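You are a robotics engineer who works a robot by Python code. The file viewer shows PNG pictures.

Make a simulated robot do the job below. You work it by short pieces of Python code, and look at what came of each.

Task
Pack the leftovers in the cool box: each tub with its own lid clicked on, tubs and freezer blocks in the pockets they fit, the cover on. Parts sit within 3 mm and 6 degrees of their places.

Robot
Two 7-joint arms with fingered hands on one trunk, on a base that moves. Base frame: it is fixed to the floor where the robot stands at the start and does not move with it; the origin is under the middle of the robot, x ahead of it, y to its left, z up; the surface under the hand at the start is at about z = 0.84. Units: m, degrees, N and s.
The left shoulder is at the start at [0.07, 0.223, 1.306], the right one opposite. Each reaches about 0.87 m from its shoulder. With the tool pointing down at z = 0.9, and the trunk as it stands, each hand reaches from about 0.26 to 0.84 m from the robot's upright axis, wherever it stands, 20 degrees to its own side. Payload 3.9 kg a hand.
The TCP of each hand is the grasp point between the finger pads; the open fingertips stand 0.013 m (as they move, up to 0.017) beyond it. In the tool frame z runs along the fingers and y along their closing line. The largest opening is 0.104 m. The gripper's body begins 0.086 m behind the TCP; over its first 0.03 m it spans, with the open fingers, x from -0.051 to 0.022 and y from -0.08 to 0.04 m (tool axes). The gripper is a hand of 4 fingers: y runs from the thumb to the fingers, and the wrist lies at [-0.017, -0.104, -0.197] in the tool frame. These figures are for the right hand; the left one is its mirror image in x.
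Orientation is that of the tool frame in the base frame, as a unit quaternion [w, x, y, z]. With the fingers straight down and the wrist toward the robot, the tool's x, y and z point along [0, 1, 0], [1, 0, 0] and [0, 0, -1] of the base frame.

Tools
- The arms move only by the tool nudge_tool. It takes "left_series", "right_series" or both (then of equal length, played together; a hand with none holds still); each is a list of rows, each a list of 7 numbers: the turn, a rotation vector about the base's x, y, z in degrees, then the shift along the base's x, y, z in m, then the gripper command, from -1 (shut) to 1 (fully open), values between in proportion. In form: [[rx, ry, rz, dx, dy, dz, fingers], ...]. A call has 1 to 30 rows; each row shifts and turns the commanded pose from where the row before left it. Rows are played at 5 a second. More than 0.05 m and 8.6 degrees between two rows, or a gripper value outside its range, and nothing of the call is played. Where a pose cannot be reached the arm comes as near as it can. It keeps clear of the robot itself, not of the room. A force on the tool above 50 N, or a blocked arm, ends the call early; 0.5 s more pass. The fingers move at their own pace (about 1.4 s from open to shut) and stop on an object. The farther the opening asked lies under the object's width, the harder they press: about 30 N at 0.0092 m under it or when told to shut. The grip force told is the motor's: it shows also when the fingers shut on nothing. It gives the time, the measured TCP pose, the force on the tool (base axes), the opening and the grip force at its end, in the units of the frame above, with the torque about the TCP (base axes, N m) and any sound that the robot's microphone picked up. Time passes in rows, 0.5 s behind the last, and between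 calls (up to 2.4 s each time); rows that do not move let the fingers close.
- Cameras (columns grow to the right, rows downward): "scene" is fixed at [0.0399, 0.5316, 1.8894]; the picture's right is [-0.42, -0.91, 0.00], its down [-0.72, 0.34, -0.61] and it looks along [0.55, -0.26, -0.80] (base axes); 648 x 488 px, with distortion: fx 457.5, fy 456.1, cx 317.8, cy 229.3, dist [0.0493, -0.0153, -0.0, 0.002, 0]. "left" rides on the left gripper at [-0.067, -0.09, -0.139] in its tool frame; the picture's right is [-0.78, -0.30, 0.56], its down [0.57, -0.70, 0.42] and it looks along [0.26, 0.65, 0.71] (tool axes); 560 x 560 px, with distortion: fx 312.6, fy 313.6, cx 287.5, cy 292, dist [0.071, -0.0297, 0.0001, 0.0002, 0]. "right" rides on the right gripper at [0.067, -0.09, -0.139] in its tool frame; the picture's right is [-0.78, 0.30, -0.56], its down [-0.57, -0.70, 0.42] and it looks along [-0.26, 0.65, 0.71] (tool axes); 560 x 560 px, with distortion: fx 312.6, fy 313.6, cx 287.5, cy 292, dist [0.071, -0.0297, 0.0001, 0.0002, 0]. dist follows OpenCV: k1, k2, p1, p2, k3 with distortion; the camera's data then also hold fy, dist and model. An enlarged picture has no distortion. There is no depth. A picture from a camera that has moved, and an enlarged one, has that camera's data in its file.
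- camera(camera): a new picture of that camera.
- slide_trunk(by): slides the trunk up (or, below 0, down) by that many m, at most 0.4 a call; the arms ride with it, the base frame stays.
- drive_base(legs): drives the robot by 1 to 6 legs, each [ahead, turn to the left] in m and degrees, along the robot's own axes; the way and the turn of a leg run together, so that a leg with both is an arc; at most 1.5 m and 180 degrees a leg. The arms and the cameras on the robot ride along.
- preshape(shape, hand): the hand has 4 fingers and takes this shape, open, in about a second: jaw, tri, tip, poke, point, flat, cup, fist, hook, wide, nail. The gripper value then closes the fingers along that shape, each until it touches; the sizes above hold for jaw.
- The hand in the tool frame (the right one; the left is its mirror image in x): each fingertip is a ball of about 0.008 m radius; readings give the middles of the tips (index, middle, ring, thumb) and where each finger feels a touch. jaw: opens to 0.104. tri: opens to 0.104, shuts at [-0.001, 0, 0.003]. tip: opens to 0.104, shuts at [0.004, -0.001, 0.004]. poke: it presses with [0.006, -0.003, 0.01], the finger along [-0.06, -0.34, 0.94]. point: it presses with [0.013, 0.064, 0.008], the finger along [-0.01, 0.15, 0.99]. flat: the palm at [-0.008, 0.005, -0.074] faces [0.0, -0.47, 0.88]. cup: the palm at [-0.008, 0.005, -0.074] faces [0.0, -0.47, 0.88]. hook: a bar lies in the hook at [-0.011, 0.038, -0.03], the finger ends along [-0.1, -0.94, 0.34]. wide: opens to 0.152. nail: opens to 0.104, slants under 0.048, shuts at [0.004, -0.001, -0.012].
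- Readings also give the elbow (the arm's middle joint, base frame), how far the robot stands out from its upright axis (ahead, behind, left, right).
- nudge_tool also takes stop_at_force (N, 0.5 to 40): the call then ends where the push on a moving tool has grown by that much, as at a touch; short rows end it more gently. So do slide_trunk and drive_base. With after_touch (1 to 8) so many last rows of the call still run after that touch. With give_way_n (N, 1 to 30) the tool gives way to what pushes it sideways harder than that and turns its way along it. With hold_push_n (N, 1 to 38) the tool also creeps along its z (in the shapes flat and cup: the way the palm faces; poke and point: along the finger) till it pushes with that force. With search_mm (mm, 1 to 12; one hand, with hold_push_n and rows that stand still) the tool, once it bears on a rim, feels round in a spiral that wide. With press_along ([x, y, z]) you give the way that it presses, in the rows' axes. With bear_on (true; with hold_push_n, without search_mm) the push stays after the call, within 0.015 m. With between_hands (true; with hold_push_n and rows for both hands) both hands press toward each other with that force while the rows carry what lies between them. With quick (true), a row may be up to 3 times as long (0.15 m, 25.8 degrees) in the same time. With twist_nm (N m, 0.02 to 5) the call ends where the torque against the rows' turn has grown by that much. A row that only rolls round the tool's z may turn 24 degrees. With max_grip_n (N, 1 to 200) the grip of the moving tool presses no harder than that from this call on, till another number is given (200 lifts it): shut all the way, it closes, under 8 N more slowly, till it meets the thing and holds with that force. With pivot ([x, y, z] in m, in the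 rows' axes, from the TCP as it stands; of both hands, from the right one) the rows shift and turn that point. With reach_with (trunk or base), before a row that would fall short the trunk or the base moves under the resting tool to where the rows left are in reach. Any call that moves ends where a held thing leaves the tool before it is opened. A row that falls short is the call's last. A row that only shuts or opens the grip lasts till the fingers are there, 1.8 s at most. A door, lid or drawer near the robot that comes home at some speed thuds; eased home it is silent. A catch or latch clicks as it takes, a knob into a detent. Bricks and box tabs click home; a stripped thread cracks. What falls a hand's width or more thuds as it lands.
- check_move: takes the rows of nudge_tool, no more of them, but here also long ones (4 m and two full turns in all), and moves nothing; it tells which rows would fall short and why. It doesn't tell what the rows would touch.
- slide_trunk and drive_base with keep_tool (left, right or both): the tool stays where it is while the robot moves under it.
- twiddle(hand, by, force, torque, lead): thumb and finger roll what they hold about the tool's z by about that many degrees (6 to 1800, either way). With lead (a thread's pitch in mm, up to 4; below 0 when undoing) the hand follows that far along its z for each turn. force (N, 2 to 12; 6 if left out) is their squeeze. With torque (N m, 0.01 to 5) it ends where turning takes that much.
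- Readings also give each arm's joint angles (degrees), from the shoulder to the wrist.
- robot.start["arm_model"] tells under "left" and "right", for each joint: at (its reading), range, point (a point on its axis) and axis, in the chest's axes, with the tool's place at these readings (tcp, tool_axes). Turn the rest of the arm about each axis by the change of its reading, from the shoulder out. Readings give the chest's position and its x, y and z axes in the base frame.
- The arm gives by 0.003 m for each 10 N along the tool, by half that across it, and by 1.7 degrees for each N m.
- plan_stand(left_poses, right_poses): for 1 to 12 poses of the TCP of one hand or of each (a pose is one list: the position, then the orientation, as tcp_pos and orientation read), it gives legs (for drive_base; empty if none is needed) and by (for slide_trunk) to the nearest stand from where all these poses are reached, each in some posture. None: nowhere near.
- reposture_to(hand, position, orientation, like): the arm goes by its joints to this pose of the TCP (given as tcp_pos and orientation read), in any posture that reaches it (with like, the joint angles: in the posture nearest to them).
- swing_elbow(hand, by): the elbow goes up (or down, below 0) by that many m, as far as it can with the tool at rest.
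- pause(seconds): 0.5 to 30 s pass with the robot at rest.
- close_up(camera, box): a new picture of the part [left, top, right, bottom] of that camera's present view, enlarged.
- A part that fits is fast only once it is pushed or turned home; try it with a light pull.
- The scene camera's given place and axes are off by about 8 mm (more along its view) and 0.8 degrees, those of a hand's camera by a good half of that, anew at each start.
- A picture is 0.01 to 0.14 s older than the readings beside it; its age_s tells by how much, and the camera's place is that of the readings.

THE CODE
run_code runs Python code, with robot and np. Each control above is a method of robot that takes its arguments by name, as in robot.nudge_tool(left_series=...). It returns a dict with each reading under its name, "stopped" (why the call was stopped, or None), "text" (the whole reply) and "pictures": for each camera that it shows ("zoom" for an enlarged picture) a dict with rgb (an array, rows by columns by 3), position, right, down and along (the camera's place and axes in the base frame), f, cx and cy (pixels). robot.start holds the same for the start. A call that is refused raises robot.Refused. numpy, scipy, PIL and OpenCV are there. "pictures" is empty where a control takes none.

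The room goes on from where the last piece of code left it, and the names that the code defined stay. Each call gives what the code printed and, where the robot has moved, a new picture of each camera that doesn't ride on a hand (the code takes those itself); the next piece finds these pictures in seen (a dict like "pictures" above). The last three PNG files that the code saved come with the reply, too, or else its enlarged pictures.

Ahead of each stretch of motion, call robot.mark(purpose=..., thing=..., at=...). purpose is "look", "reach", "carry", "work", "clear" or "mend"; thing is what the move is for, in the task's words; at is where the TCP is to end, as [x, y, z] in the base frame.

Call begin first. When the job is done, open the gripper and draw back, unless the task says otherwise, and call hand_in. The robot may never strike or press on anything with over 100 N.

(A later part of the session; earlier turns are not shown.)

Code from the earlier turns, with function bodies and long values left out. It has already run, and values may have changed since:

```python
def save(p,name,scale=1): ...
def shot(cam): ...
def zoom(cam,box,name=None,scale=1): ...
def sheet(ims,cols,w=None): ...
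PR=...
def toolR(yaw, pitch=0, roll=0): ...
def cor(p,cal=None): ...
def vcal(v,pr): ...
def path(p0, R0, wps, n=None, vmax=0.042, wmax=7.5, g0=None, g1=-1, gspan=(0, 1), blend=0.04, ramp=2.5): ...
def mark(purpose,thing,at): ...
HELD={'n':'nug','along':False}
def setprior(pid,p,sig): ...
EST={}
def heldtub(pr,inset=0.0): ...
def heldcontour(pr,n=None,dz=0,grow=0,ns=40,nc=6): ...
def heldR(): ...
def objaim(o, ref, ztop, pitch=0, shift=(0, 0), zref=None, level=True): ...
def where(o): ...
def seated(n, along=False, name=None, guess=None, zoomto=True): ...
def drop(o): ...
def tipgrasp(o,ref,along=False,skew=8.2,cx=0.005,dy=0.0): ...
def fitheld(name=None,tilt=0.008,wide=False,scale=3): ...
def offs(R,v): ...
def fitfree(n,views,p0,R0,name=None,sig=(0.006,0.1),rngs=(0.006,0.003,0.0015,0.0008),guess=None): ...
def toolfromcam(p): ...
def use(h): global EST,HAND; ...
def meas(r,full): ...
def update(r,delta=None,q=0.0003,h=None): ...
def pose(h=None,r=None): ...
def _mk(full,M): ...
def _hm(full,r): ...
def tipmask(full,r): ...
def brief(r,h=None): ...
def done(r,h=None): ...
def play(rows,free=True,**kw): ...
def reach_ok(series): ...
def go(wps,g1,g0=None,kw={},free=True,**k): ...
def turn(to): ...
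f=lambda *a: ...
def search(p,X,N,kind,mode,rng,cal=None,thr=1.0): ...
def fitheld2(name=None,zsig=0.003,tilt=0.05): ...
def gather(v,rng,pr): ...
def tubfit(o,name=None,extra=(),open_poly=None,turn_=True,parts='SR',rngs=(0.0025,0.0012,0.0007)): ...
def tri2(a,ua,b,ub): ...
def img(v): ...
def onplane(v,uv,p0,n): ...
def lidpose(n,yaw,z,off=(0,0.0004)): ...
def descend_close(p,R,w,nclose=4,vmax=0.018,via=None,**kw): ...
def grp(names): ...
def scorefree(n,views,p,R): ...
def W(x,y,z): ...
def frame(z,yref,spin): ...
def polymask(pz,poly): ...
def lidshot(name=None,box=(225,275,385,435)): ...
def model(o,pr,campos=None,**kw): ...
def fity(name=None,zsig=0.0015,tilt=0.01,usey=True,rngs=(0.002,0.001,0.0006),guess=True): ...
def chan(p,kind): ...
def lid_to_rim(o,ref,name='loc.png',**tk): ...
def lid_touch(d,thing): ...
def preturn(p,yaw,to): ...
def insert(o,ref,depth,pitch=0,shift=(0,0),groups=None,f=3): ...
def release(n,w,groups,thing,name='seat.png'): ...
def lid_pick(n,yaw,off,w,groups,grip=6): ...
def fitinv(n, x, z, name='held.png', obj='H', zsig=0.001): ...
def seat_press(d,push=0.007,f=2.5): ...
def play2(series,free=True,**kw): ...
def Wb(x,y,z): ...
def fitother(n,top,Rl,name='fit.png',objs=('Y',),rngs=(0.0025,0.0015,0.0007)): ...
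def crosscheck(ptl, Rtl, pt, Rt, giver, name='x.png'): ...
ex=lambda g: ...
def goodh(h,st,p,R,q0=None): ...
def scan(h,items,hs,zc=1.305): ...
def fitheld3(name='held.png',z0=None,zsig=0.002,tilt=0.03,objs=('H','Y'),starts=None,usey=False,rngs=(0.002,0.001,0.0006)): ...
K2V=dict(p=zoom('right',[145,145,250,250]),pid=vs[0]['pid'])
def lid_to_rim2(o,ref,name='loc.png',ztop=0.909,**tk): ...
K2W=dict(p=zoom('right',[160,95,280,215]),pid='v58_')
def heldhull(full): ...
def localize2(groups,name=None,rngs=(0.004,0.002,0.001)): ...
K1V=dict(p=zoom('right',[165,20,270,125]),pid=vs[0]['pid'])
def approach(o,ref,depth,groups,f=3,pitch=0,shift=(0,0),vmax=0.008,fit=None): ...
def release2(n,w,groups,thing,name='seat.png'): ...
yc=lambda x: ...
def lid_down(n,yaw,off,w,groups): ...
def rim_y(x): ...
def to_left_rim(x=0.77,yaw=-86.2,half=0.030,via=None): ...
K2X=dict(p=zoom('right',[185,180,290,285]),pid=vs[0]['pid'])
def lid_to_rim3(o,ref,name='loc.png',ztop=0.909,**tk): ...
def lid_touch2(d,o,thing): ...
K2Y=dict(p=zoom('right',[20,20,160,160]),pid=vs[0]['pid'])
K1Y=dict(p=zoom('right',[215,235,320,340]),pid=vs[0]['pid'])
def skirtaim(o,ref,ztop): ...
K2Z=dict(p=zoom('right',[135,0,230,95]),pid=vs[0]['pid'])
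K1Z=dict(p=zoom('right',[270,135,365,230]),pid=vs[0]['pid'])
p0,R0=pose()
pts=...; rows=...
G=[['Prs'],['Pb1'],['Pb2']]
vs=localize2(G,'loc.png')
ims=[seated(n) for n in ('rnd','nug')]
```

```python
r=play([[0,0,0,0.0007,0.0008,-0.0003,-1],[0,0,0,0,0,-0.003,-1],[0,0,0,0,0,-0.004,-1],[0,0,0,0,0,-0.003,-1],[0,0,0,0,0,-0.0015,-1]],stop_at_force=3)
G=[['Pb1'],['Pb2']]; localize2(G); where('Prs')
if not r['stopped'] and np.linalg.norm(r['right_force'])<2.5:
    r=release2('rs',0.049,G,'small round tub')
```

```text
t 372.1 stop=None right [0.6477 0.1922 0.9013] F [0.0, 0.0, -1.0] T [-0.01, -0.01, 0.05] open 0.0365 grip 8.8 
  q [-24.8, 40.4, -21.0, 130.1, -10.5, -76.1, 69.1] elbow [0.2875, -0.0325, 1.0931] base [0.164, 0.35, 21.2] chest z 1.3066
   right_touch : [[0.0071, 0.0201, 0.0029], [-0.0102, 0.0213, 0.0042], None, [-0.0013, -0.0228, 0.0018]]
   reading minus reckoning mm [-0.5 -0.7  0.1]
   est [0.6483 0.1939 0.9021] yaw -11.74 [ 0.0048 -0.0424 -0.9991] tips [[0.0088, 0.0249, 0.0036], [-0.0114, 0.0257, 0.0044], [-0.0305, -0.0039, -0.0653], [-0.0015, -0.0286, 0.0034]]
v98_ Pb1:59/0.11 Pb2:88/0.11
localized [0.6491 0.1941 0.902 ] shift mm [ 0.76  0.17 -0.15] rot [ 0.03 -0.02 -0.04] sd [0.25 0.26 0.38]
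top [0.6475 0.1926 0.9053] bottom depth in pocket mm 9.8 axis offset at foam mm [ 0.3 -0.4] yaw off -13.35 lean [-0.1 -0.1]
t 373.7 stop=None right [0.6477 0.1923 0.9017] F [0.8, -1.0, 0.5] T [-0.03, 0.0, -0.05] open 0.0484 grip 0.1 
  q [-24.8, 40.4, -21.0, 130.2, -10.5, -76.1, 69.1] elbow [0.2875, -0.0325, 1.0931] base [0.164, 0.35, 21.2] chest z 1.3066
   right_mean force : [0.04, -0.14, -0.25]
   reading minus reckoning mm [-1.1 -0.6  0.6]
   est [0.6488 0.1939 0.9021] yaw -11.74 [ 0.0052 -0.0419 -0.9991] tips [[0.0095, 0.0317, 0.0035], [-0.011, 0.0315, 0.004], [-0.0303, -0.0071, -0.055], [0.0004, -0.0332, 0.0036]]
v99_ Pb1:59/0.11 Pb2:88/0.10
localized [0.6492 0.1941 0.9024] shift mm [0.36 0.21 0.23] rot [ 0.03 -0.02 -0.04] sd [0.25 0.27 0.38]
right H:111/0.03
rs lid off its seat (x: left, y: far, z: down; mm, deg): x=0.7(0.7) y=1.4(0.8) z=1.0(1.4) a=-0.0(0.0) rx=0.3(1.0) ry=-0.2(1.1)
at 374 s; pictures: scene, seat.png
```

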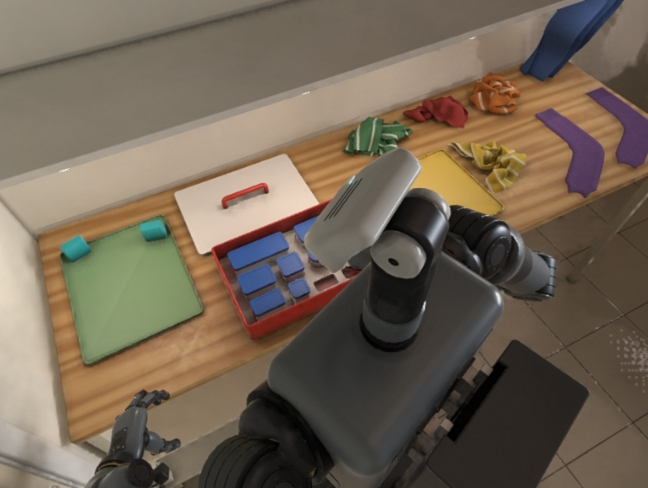

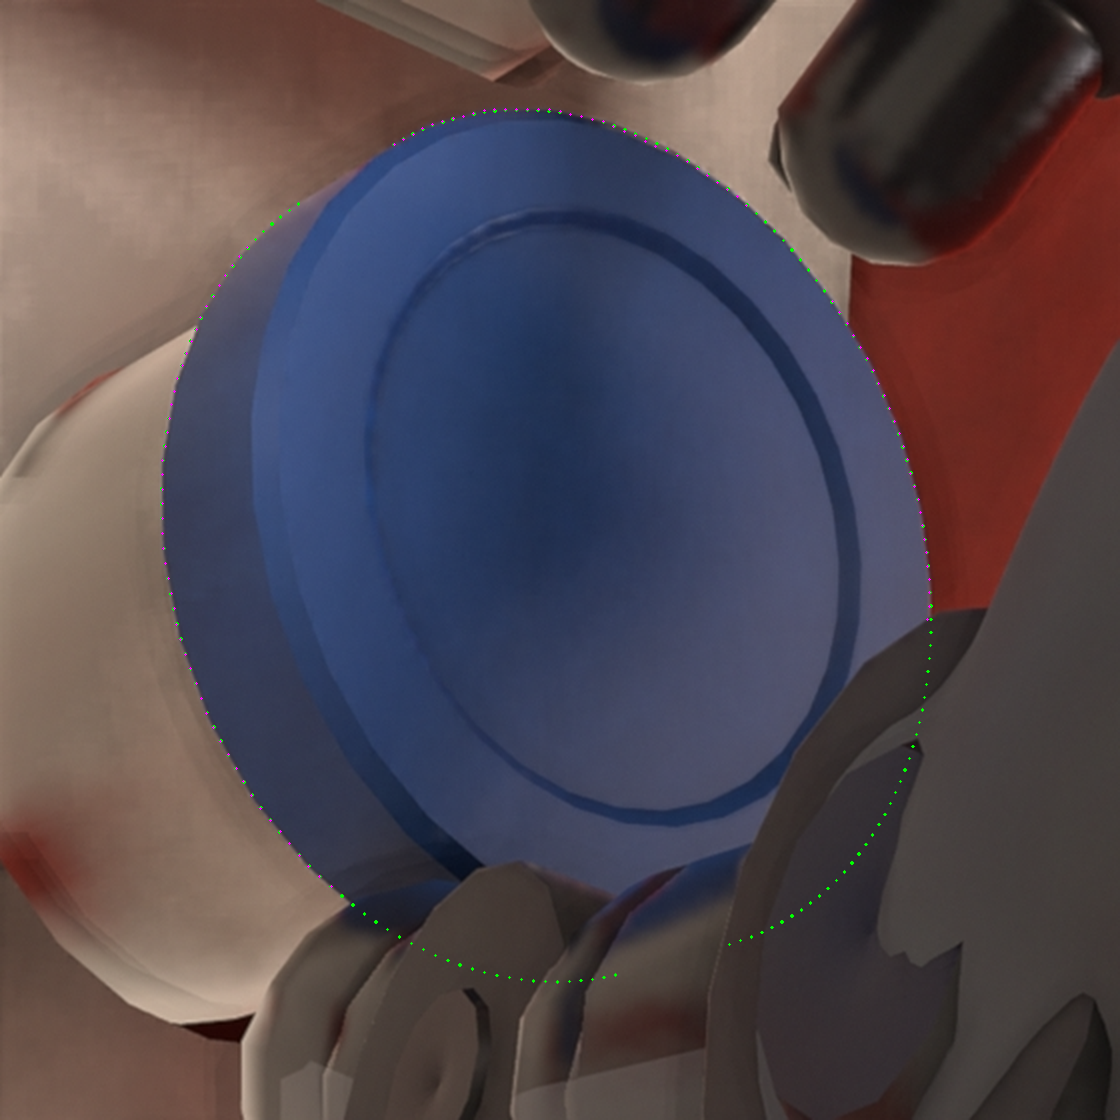

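```python
save(sheet([v['p']['rgb'] for v in (K2V,K2W,K2X,K2Y,K2Z,K1V,K1Y,K1Z)],3),'k.png')
KS2=dict(p=zoom('scene',[45,195,180,297],'z.png',2))
print([k for k in PR if k.startswith('K') or k.startswith('C') or k.startswith('B')],{k:round(PR[k],4) for k in PR if not k.startswith('v') and '.' not in k})
```

```text
['C.x', 'C.y', 'C.a', 'K1.x', 'K1.y', 'K1.a', 'K2.x', 'K2.y', 'K2.a'] {'zt': 0.8951, 'zl': 0.8544, 'zp': 0.8606, 'hl': 0.0097, 'dl': 0.003, 'dp': 0.0013, 'rt': 0.0055, 'rl': 0.0094, 'rp': 0.0062, 'W1': 0.0532, 'W2': 0.0402, 'Llong': 0.1504, 'Lnug': 0.1103, 'Lcar': 0.0823, 'Lbean': 0.0753, 'Lb': 0.0583, 'Wb': 0.0304, 'pyaw': 91.6088, 'scene0': 0.0065, 'scene1': 0.0085, 'scene2': -0.018, 'scene3': -0.0039, 'scene4': 0.0095, 'scene5': -0.0046, 'left0': 0.0057, 'left1': 0.0058, 'left2': 0.006, 'left3': 0.0004, 'left4': 0.0022, 'left5': 0.0114, 'right0': -0.0051, 'right1': 0.0081, 'right2': -0.0062, 'right3': -0.0051, 'right4': -0.0015, 'right5': 0.0062, 'Li': 0.3599, 'Wi': 0.2439, 'ri': 0.006, 'tw': 0.0063, 'zr': 0.9163, 'z0': 0.8466, 'zc': 0.8565, 'Lc': 0.3706, 'Wc': 0.2557, 'rc': 0.012, 'zk': 0.9, 'rk': 0.005, 'ht': 0.0545, 'ib': 0.0004, 'zb': 0.8496, 'hb': 0.0066, 'tt': 0.0015}
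at 374 s; pictures: k.png, z.png
```

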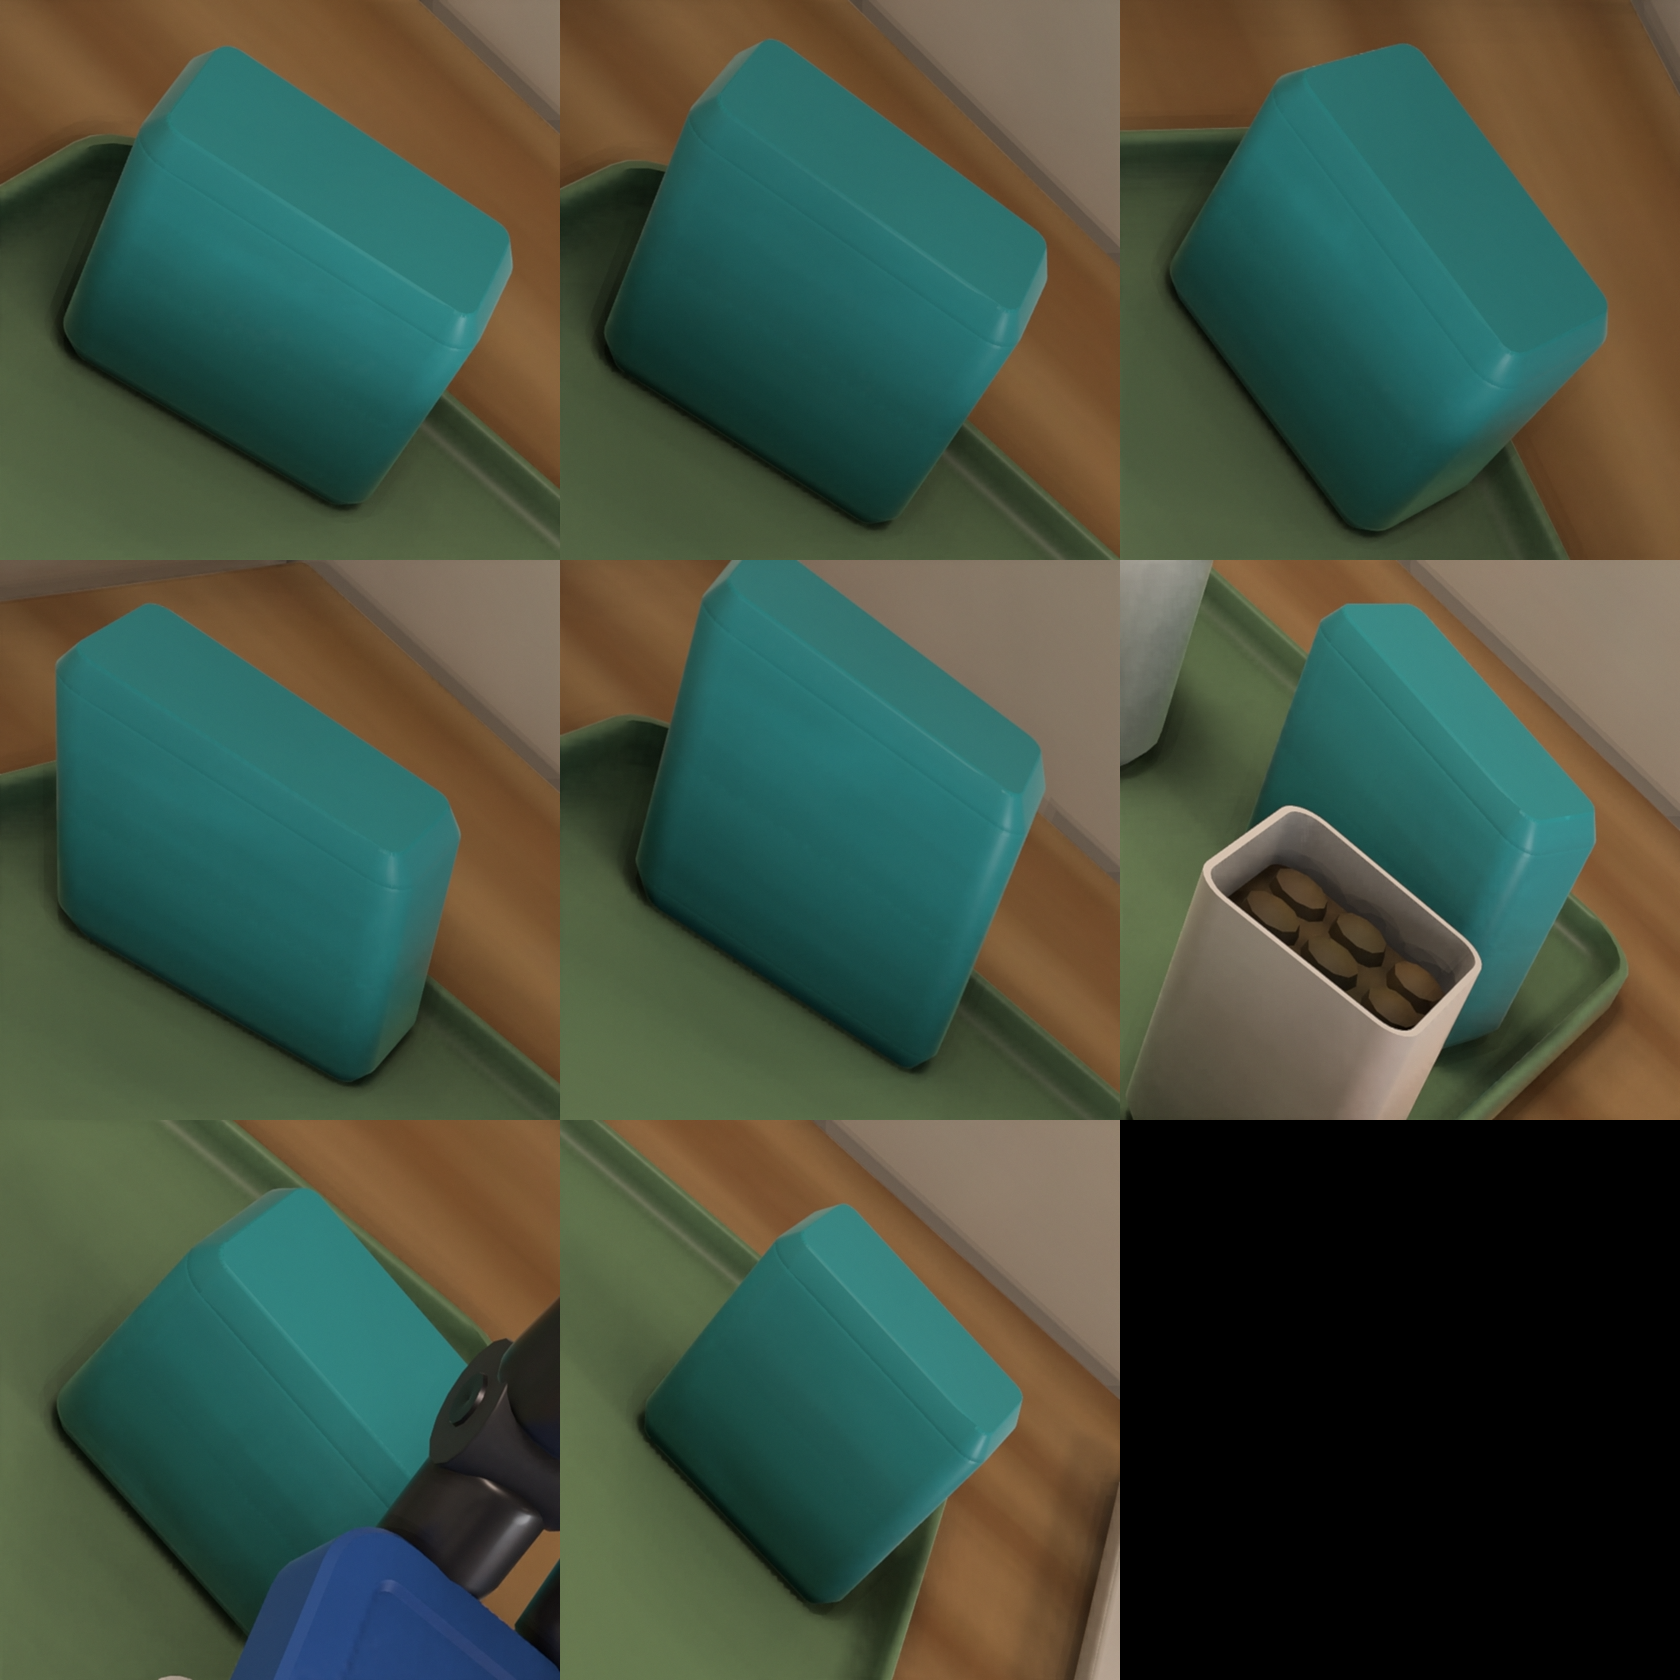

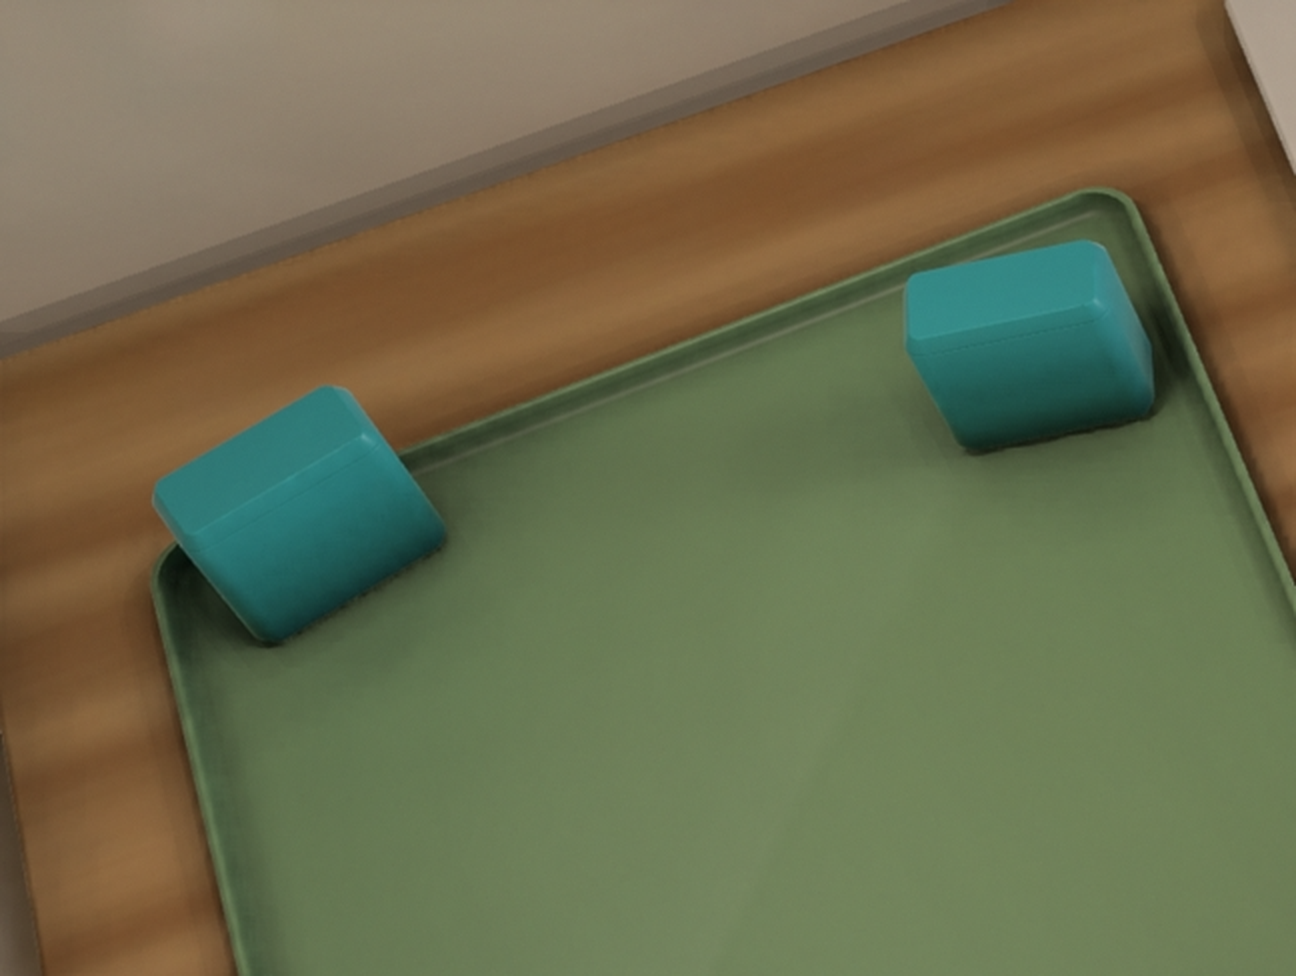

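```python
import inspect
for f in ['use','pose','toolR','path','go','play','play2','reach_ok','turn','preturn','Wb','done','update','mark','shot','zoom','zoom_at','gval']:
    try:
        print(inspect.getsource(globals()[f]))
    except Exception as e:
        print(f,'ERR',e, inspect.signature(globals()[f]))
```

```text
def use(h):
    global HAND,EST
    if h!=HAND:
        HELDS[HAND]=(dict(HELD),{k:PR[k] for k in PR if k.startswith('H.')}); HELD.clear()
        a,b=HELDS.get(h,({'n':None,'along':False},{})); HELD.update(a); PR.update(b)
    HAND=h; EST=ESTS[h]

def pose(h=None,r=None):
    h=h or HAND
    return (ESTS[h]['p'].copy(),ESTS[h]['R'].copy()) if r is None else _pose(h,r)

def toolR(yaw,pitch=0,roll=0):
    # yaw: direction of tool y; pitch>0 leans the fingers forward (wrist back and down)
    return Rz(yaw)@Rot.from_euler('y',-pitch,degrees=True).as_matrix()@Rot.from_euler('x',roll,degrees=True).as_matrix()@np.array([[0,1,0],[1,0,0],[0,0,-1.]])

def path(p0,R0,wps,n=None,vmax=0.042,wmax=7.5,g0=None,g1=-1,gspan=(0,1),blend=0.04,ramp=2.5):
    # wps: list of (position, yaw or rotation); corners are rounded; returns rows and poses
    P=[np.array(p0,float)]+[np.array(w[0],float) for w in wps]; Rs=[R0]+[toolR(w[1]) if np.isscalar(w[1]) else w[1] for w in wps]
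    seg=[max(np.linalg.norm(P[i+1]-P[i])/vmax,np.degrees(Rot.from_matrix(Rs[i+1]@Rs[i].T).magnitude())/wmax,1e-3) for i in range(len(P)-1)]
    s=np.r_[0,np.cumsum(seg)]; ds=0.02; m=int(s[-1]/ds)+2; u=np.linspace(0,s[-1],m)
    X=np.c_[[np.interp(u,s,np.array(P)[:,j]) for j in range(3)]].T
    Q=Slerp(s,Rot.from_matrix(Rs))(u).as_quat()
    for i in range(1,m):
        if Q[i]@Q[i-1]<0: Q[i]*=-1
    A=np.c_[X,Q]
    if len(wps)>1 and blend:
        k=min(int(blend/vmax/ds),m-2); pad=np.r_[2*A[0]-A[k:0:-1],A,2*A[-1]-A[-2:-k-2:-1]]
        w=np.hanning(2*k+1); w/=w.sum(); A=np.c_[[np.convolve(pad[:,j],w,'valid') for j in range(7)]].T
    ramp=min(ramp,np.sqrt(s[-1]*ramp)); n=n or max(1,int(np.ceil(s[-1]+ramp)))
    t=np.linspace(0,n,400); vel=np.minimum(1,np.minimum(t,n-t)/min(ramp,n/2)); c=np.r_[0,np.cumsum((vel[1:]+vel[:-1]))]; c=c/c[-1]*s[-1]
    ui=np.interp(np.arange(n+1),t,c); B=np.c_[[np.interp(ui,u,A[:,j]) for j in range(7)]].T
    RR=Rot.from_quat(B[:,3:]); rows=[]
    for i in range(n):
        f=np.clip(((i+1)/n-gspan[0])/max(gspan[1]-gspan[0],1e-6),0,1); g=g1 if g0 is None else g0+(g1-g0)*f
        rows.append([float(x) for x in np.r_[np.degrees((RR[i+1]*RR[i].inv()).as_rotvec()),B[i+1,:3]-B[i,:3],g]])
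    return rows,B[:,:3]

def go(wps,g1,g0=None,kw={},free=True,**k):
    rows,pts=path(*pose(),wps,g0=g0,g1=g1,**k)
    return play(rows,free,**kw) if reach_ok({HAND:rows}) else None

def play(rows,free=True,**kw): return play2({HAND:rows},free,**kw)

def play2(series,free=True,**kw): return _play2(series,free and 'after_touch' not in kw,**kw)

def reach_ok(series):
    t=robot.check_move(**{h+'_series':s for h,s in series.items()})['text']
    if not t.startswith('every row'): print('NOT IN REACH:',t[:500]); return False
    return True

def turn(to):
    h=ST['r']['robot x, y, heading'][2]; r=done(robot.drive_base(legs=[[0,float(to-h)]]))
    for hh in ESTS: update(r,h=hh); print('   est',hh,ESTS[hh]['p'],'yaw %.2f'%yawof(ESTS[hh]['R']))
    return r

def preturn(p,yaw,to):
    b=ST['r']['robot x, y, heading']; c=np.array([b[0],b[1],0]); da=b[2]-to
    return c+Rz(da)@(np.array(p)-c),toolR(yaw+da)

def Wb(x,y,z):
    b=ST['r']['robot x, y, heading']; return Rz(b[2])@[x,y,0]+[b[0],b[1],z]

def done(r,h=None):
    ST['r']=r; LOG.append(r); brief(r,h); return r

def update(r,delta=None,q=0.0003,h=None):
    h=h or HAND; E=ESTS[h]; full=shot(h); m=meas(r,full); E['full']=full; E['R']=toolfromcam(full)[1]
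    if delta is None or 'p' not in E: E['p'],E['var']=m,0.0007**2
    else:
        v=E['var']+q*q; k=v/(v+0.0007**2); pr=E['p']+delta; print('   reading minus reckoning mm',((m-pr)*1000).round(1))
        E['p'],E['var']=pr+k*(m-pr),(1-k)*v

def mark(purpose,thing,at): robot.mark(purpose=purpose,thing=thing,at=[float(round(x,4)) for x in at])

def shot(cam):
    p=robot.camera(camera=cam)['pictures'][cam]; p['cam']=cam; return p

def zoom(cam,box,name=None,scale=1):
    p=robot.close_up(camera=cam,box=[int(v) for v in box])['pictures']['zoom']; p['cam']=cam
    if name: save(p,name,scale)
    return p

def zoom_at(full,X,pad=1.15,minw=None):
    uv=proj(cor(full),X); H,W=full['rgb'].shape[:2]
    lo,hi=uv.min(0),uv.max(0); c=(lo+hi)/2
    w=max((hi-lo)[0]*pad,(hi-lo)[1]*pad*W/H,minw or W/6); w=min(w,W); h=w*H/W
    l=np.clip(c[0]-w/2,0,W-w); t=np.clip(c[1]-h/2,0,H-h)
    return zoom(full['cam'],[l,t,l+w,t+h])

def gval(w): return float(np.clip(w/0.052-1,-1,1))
at 374 s; pictures: none, as the robot has not moved
```

```python
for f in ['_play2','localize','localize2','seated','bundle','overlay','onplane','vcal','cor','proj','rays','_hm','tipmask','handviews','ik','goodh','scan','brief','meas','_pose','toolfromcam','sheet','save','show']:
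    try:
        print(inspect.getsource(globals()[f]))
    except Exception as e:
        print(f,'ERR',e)
s=shot('scene'); save(s,'scene_now',2)
```

```text
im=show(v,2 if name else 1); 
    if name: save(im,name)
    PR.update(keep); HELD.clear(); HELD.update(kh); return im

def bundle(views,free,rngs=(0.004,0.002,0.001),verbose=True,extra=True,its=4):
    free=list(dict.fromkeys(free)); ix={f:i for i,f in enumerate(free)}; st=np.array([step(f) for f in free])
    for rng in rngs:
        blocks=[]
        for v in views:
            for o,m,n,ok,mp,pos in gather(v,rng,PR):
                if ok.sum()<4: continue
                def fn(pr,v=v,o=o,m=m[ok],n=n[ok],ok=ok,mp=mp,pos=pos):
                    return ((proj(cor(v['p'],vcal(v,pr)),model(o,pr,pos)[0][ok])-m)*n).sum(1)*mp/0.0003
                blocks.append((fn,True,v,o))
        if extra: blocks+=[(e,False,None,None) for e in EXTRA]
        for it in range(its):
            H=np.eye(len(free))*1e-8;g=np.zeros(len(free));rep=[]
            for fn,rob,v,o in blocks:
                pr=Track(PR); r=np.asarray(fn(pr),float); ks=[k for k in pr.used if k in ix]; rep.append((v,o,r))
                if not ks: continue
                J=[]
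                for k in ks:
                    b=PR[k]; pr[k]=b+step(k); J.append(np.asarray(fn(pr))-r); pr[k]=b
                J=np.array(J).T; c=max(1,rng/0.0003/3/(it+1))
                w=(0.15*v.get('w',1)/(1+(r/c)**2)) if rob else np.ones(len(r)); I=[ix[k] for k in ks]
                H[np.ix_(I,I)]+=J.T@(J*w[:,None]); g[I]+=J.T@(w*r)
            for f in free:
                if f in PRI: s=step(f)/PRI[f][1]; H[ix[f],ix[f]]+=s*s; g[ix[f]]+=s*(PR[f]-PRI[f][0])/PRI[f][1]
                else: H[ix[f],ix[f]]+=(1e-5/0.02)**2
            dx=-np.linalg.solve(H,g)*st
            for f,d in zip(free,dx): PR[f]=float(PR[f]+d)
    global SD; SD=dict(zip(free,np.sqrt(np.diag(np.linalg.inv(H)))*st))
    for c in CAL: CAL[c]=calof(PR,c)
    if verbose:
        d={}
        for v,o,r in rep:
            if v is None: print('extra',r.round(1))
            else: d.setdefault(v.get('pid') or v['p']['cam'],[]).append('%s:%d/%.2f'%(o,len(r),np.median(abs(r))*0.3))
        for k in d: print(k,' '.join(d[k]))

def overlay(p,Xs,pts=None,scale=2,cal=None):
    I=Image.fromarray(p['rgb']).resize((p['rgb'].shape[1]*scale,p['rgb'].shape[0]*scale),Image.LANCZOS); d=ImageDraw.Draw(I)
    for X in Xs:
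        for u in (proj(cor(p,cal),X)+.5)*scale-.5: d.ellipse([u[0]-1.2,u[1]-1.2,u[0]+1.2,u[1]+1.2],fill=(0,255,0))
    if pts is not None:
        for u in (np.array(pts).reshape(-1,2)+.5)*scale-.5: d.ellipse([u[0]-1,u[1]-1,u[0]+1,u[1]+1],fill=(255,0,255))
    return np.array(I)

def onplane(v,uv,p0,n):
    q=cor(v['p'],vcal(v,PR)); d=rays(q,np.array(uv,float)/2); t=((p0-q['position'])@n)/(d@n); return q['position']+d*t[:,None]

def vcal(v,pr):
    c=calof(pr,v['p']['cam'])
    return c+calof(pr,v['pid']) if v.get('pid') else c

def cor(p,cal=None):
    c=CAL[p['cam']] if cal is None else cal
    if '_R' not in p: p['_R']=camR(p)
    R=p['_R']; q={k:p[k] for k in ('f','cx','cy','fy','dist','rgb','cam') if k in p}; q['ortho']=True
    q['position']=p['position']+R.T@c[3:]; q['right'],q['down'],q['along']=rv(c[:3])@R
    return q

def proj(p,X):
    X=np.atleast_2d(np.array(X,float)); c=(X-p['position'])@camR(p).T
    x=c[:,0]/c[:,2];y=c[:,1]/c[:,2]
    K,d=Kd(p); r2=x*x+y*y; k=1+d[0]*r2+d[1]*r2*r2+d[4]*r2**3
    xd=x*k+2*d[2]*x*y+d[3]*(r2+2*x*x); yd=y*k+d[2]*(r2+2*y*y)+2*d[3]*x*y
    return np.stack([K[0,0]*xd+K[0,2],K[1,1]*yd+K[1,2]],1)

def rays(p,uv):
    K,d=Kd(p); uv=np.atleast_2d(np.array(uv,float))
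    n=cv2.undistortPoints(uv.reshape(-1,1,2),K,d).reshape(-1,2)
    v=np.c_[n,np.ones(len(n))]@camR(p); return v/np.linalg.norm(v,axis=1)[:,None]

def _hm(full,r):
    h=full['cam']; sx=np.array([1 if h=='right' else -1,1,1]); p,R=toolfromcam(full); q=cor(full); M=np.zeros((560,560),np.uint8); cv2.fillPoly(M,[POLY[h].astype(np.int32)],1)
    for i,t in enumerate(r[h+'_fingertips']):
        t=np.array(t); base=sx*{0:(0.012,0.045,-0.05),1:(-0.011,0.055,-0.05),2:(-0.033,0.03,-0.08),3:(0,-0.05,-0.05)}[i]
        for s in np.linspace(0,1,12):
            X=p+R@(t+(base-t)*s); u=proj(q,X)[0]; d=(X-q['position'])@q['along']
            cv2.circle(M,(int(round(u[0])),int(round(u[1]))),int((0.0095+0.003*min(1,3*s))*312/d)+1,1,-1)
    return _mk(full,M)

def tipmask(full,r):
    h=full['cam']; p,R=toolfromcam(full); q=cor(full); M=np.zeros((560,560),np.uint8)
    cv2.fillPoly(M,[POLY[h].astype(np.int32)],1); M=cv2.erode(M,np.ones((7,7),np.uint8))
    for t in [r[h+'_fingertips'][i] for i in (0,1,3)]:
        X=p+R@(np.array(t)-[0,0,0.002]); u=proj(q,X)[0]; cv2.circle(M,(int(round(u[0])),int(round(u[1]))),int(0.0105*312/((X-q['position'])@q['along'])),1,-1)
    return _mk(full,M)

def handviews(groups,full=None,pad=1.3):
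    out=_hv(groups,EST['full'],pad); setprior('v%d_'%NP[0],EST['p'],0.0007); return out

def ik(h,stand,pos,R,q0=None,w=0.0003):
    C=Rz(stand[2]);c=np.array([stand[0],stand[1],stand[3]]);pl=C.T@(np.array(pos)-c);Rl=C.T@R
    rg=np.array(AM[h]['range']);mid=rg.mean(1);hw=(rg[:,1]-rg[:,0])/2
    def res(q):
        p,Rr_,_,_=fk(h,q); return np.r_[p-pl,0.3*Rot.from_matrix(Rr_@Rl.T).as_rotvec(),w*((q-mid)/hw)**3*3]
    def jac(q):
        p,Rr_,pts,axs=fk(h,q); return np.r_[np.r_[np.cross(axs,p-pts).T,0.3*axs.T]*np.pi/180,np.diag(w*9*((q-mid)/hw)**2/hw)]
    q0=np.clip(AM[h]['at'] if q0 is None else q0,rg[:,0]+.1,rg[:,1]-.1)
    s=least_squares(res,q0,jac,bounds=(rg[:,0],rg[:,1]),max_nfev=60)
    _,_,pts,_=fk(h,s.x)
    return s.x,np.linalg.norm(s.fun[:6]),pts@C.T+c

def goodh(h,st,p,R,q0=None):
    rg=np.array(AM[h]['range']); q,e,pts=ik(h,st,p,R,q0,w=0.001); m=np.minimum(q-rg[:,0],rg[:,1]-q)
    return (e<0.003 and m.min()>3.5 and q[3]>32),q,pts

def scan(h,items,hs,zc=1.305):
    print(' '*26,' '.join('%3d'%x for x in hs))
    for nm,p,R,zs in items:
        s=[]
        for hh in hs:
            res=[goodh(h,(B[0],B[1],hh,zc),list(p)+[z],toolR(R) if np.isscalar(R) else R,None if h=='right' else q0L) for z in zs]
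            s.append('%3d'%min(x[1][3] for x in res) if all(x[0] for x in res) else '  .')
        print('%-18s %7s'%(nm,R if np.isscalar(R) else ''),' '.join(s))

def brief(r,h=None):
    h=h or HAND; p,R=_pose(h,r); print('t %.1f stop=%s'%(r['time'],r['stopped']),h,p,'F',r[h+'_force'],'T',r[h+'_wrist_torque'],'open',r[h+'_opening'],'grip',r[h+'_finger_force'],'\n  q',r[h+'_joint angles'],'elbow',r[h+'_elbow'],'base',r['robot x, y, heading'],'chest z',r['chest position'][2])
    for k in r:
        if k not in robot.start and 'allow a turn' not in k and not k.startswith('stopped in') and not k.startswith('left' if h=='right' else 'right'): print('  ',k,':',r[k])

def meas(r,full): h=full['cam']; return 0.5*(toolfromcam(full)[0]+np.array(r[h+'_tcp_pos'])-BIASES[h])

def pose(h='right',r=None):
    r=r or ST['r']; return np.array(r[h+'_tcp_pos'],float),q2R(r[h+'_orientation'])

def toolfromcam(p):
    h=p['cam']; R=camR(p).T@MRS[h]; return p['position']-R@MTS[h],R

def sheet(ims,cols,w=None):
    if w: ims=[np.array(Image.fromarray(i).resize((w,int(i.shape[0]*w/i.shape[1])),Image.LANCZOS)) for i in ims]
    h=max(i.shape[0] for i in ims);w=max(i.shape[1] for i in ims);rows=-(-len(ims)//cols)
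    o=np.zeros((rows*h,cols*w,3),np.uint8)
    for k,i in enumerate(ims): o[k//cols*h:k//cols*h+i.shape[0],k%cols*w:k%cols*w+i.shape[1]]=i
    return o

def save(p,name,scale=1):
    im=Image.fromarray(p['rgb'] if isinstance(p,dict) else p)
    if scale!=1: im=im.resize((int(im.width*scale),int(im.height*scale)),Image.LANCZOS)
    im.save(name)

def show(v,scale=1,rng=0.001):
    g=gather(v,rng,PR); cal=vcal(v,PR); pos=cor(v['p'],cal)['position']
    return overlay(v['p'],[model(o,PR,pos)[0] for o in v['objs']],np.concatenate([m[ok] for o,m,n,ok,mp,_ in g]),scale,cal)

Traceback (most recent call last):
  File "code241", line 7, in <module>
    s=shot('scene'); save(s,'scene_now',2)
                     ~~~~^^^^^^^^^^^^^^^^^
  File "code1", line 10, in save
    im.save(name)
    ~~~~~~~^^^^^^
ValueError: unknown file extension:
at 374 s; pictures: none, as the robot has not moved
```

```python
s=shot('scene'); save(s,'scene_now.png',2)
```

```text
at 374 s; pictures: scene_now.png
```

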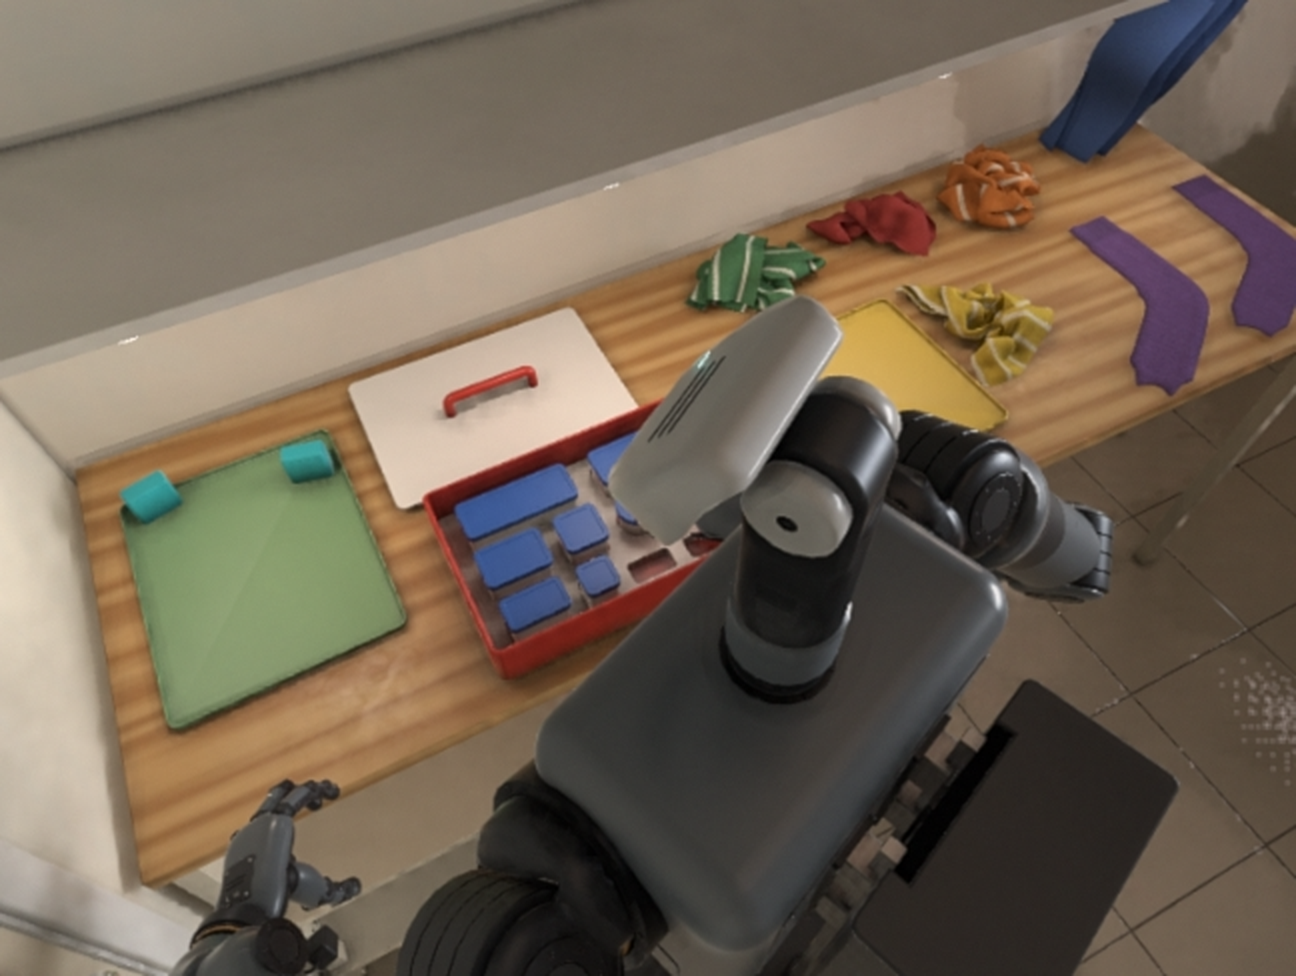

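```python
KV={k:globals()[k] for k in ['K2V','K2W','K2X','K2Y','K2Z','K1V','K1Y','K1Z','KS2']}
for k,v in KV.items(): print(k,type(v),v.keys() if isinstance(v,dict) else len(v), v['p']['rgb'].shape, v['p']['cam'], v.get('pid'), cor(v['p'],vcal(v,PR))['position'])
save(sheet([v['p']['rgb'] for v in KV.values()],3,w=560),'kv.png')
print({k:round(PR[k],4) for k in PR if k[0]=='K' or k in('Lb','Wb','rk','zk','zp','zr','pyaw')})
```

```text
K2V <class 'dict'> dict_keys(['p', 'pid']) (560, 560, 3) right v57_ [0.747  0.7714 1.0856]
K2W <class 'dict'> dict_keys(['p', 'pid']) (560, 560, 3) right v58_ [0.7459 0.7691 1.0403]
K2X <class 'dict'> dict_keys(['p', 'pid']) (560, 560, 3) right v69_ [0.8044 0.7192 1.0697]
K2Y <class 'dict'> dict_keys(['p', 'pid']) (560, 560, 3) right v80_ [0.7549 0.678  1.0702]
K2Z <class 'dict'> dict_keys(['p', 'pid']) (560, 560, 3) right v91_ [0.5768 0.6906 1.0694]
K1V <class 'dict'> dict_keys(['p', 'pid']) (560, 560, 3) right v61_ [0.5547 0.5245 1.0672]
K1Y <class 'dict'> dict_keys(['p', 'pid']) (560, 560, 3) right v80_ [0.7549 0.678  1.0702]
K1Z <class 'dict'> dict_keys(['p', 'pid']) (560, 560, 3) right v91_ [0.5768 0.6906 1.0694]
KS2 <class 'dict'> dict_keys(['p']) (488, 648, 3) scene None [0.0322 0.5395 1.8872]
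{'zp': 0.8606, 'Lb': 0.0583, 'Wb': 0.0304, 'pyaw': 91.6088, 'zr': 0.9163, 'K1.x': np.float64(0.9226), 'K1.y': np.float64(0.6379), 'K1.a': 79.5369, 'K2.x': np.float64(0.956), 'K2.y': np.float64(0.8396), 'K2.a': 107.8951, 'zk': 0.9, 'rk': 0.005}
at 374 s; pictures: kv.png
```

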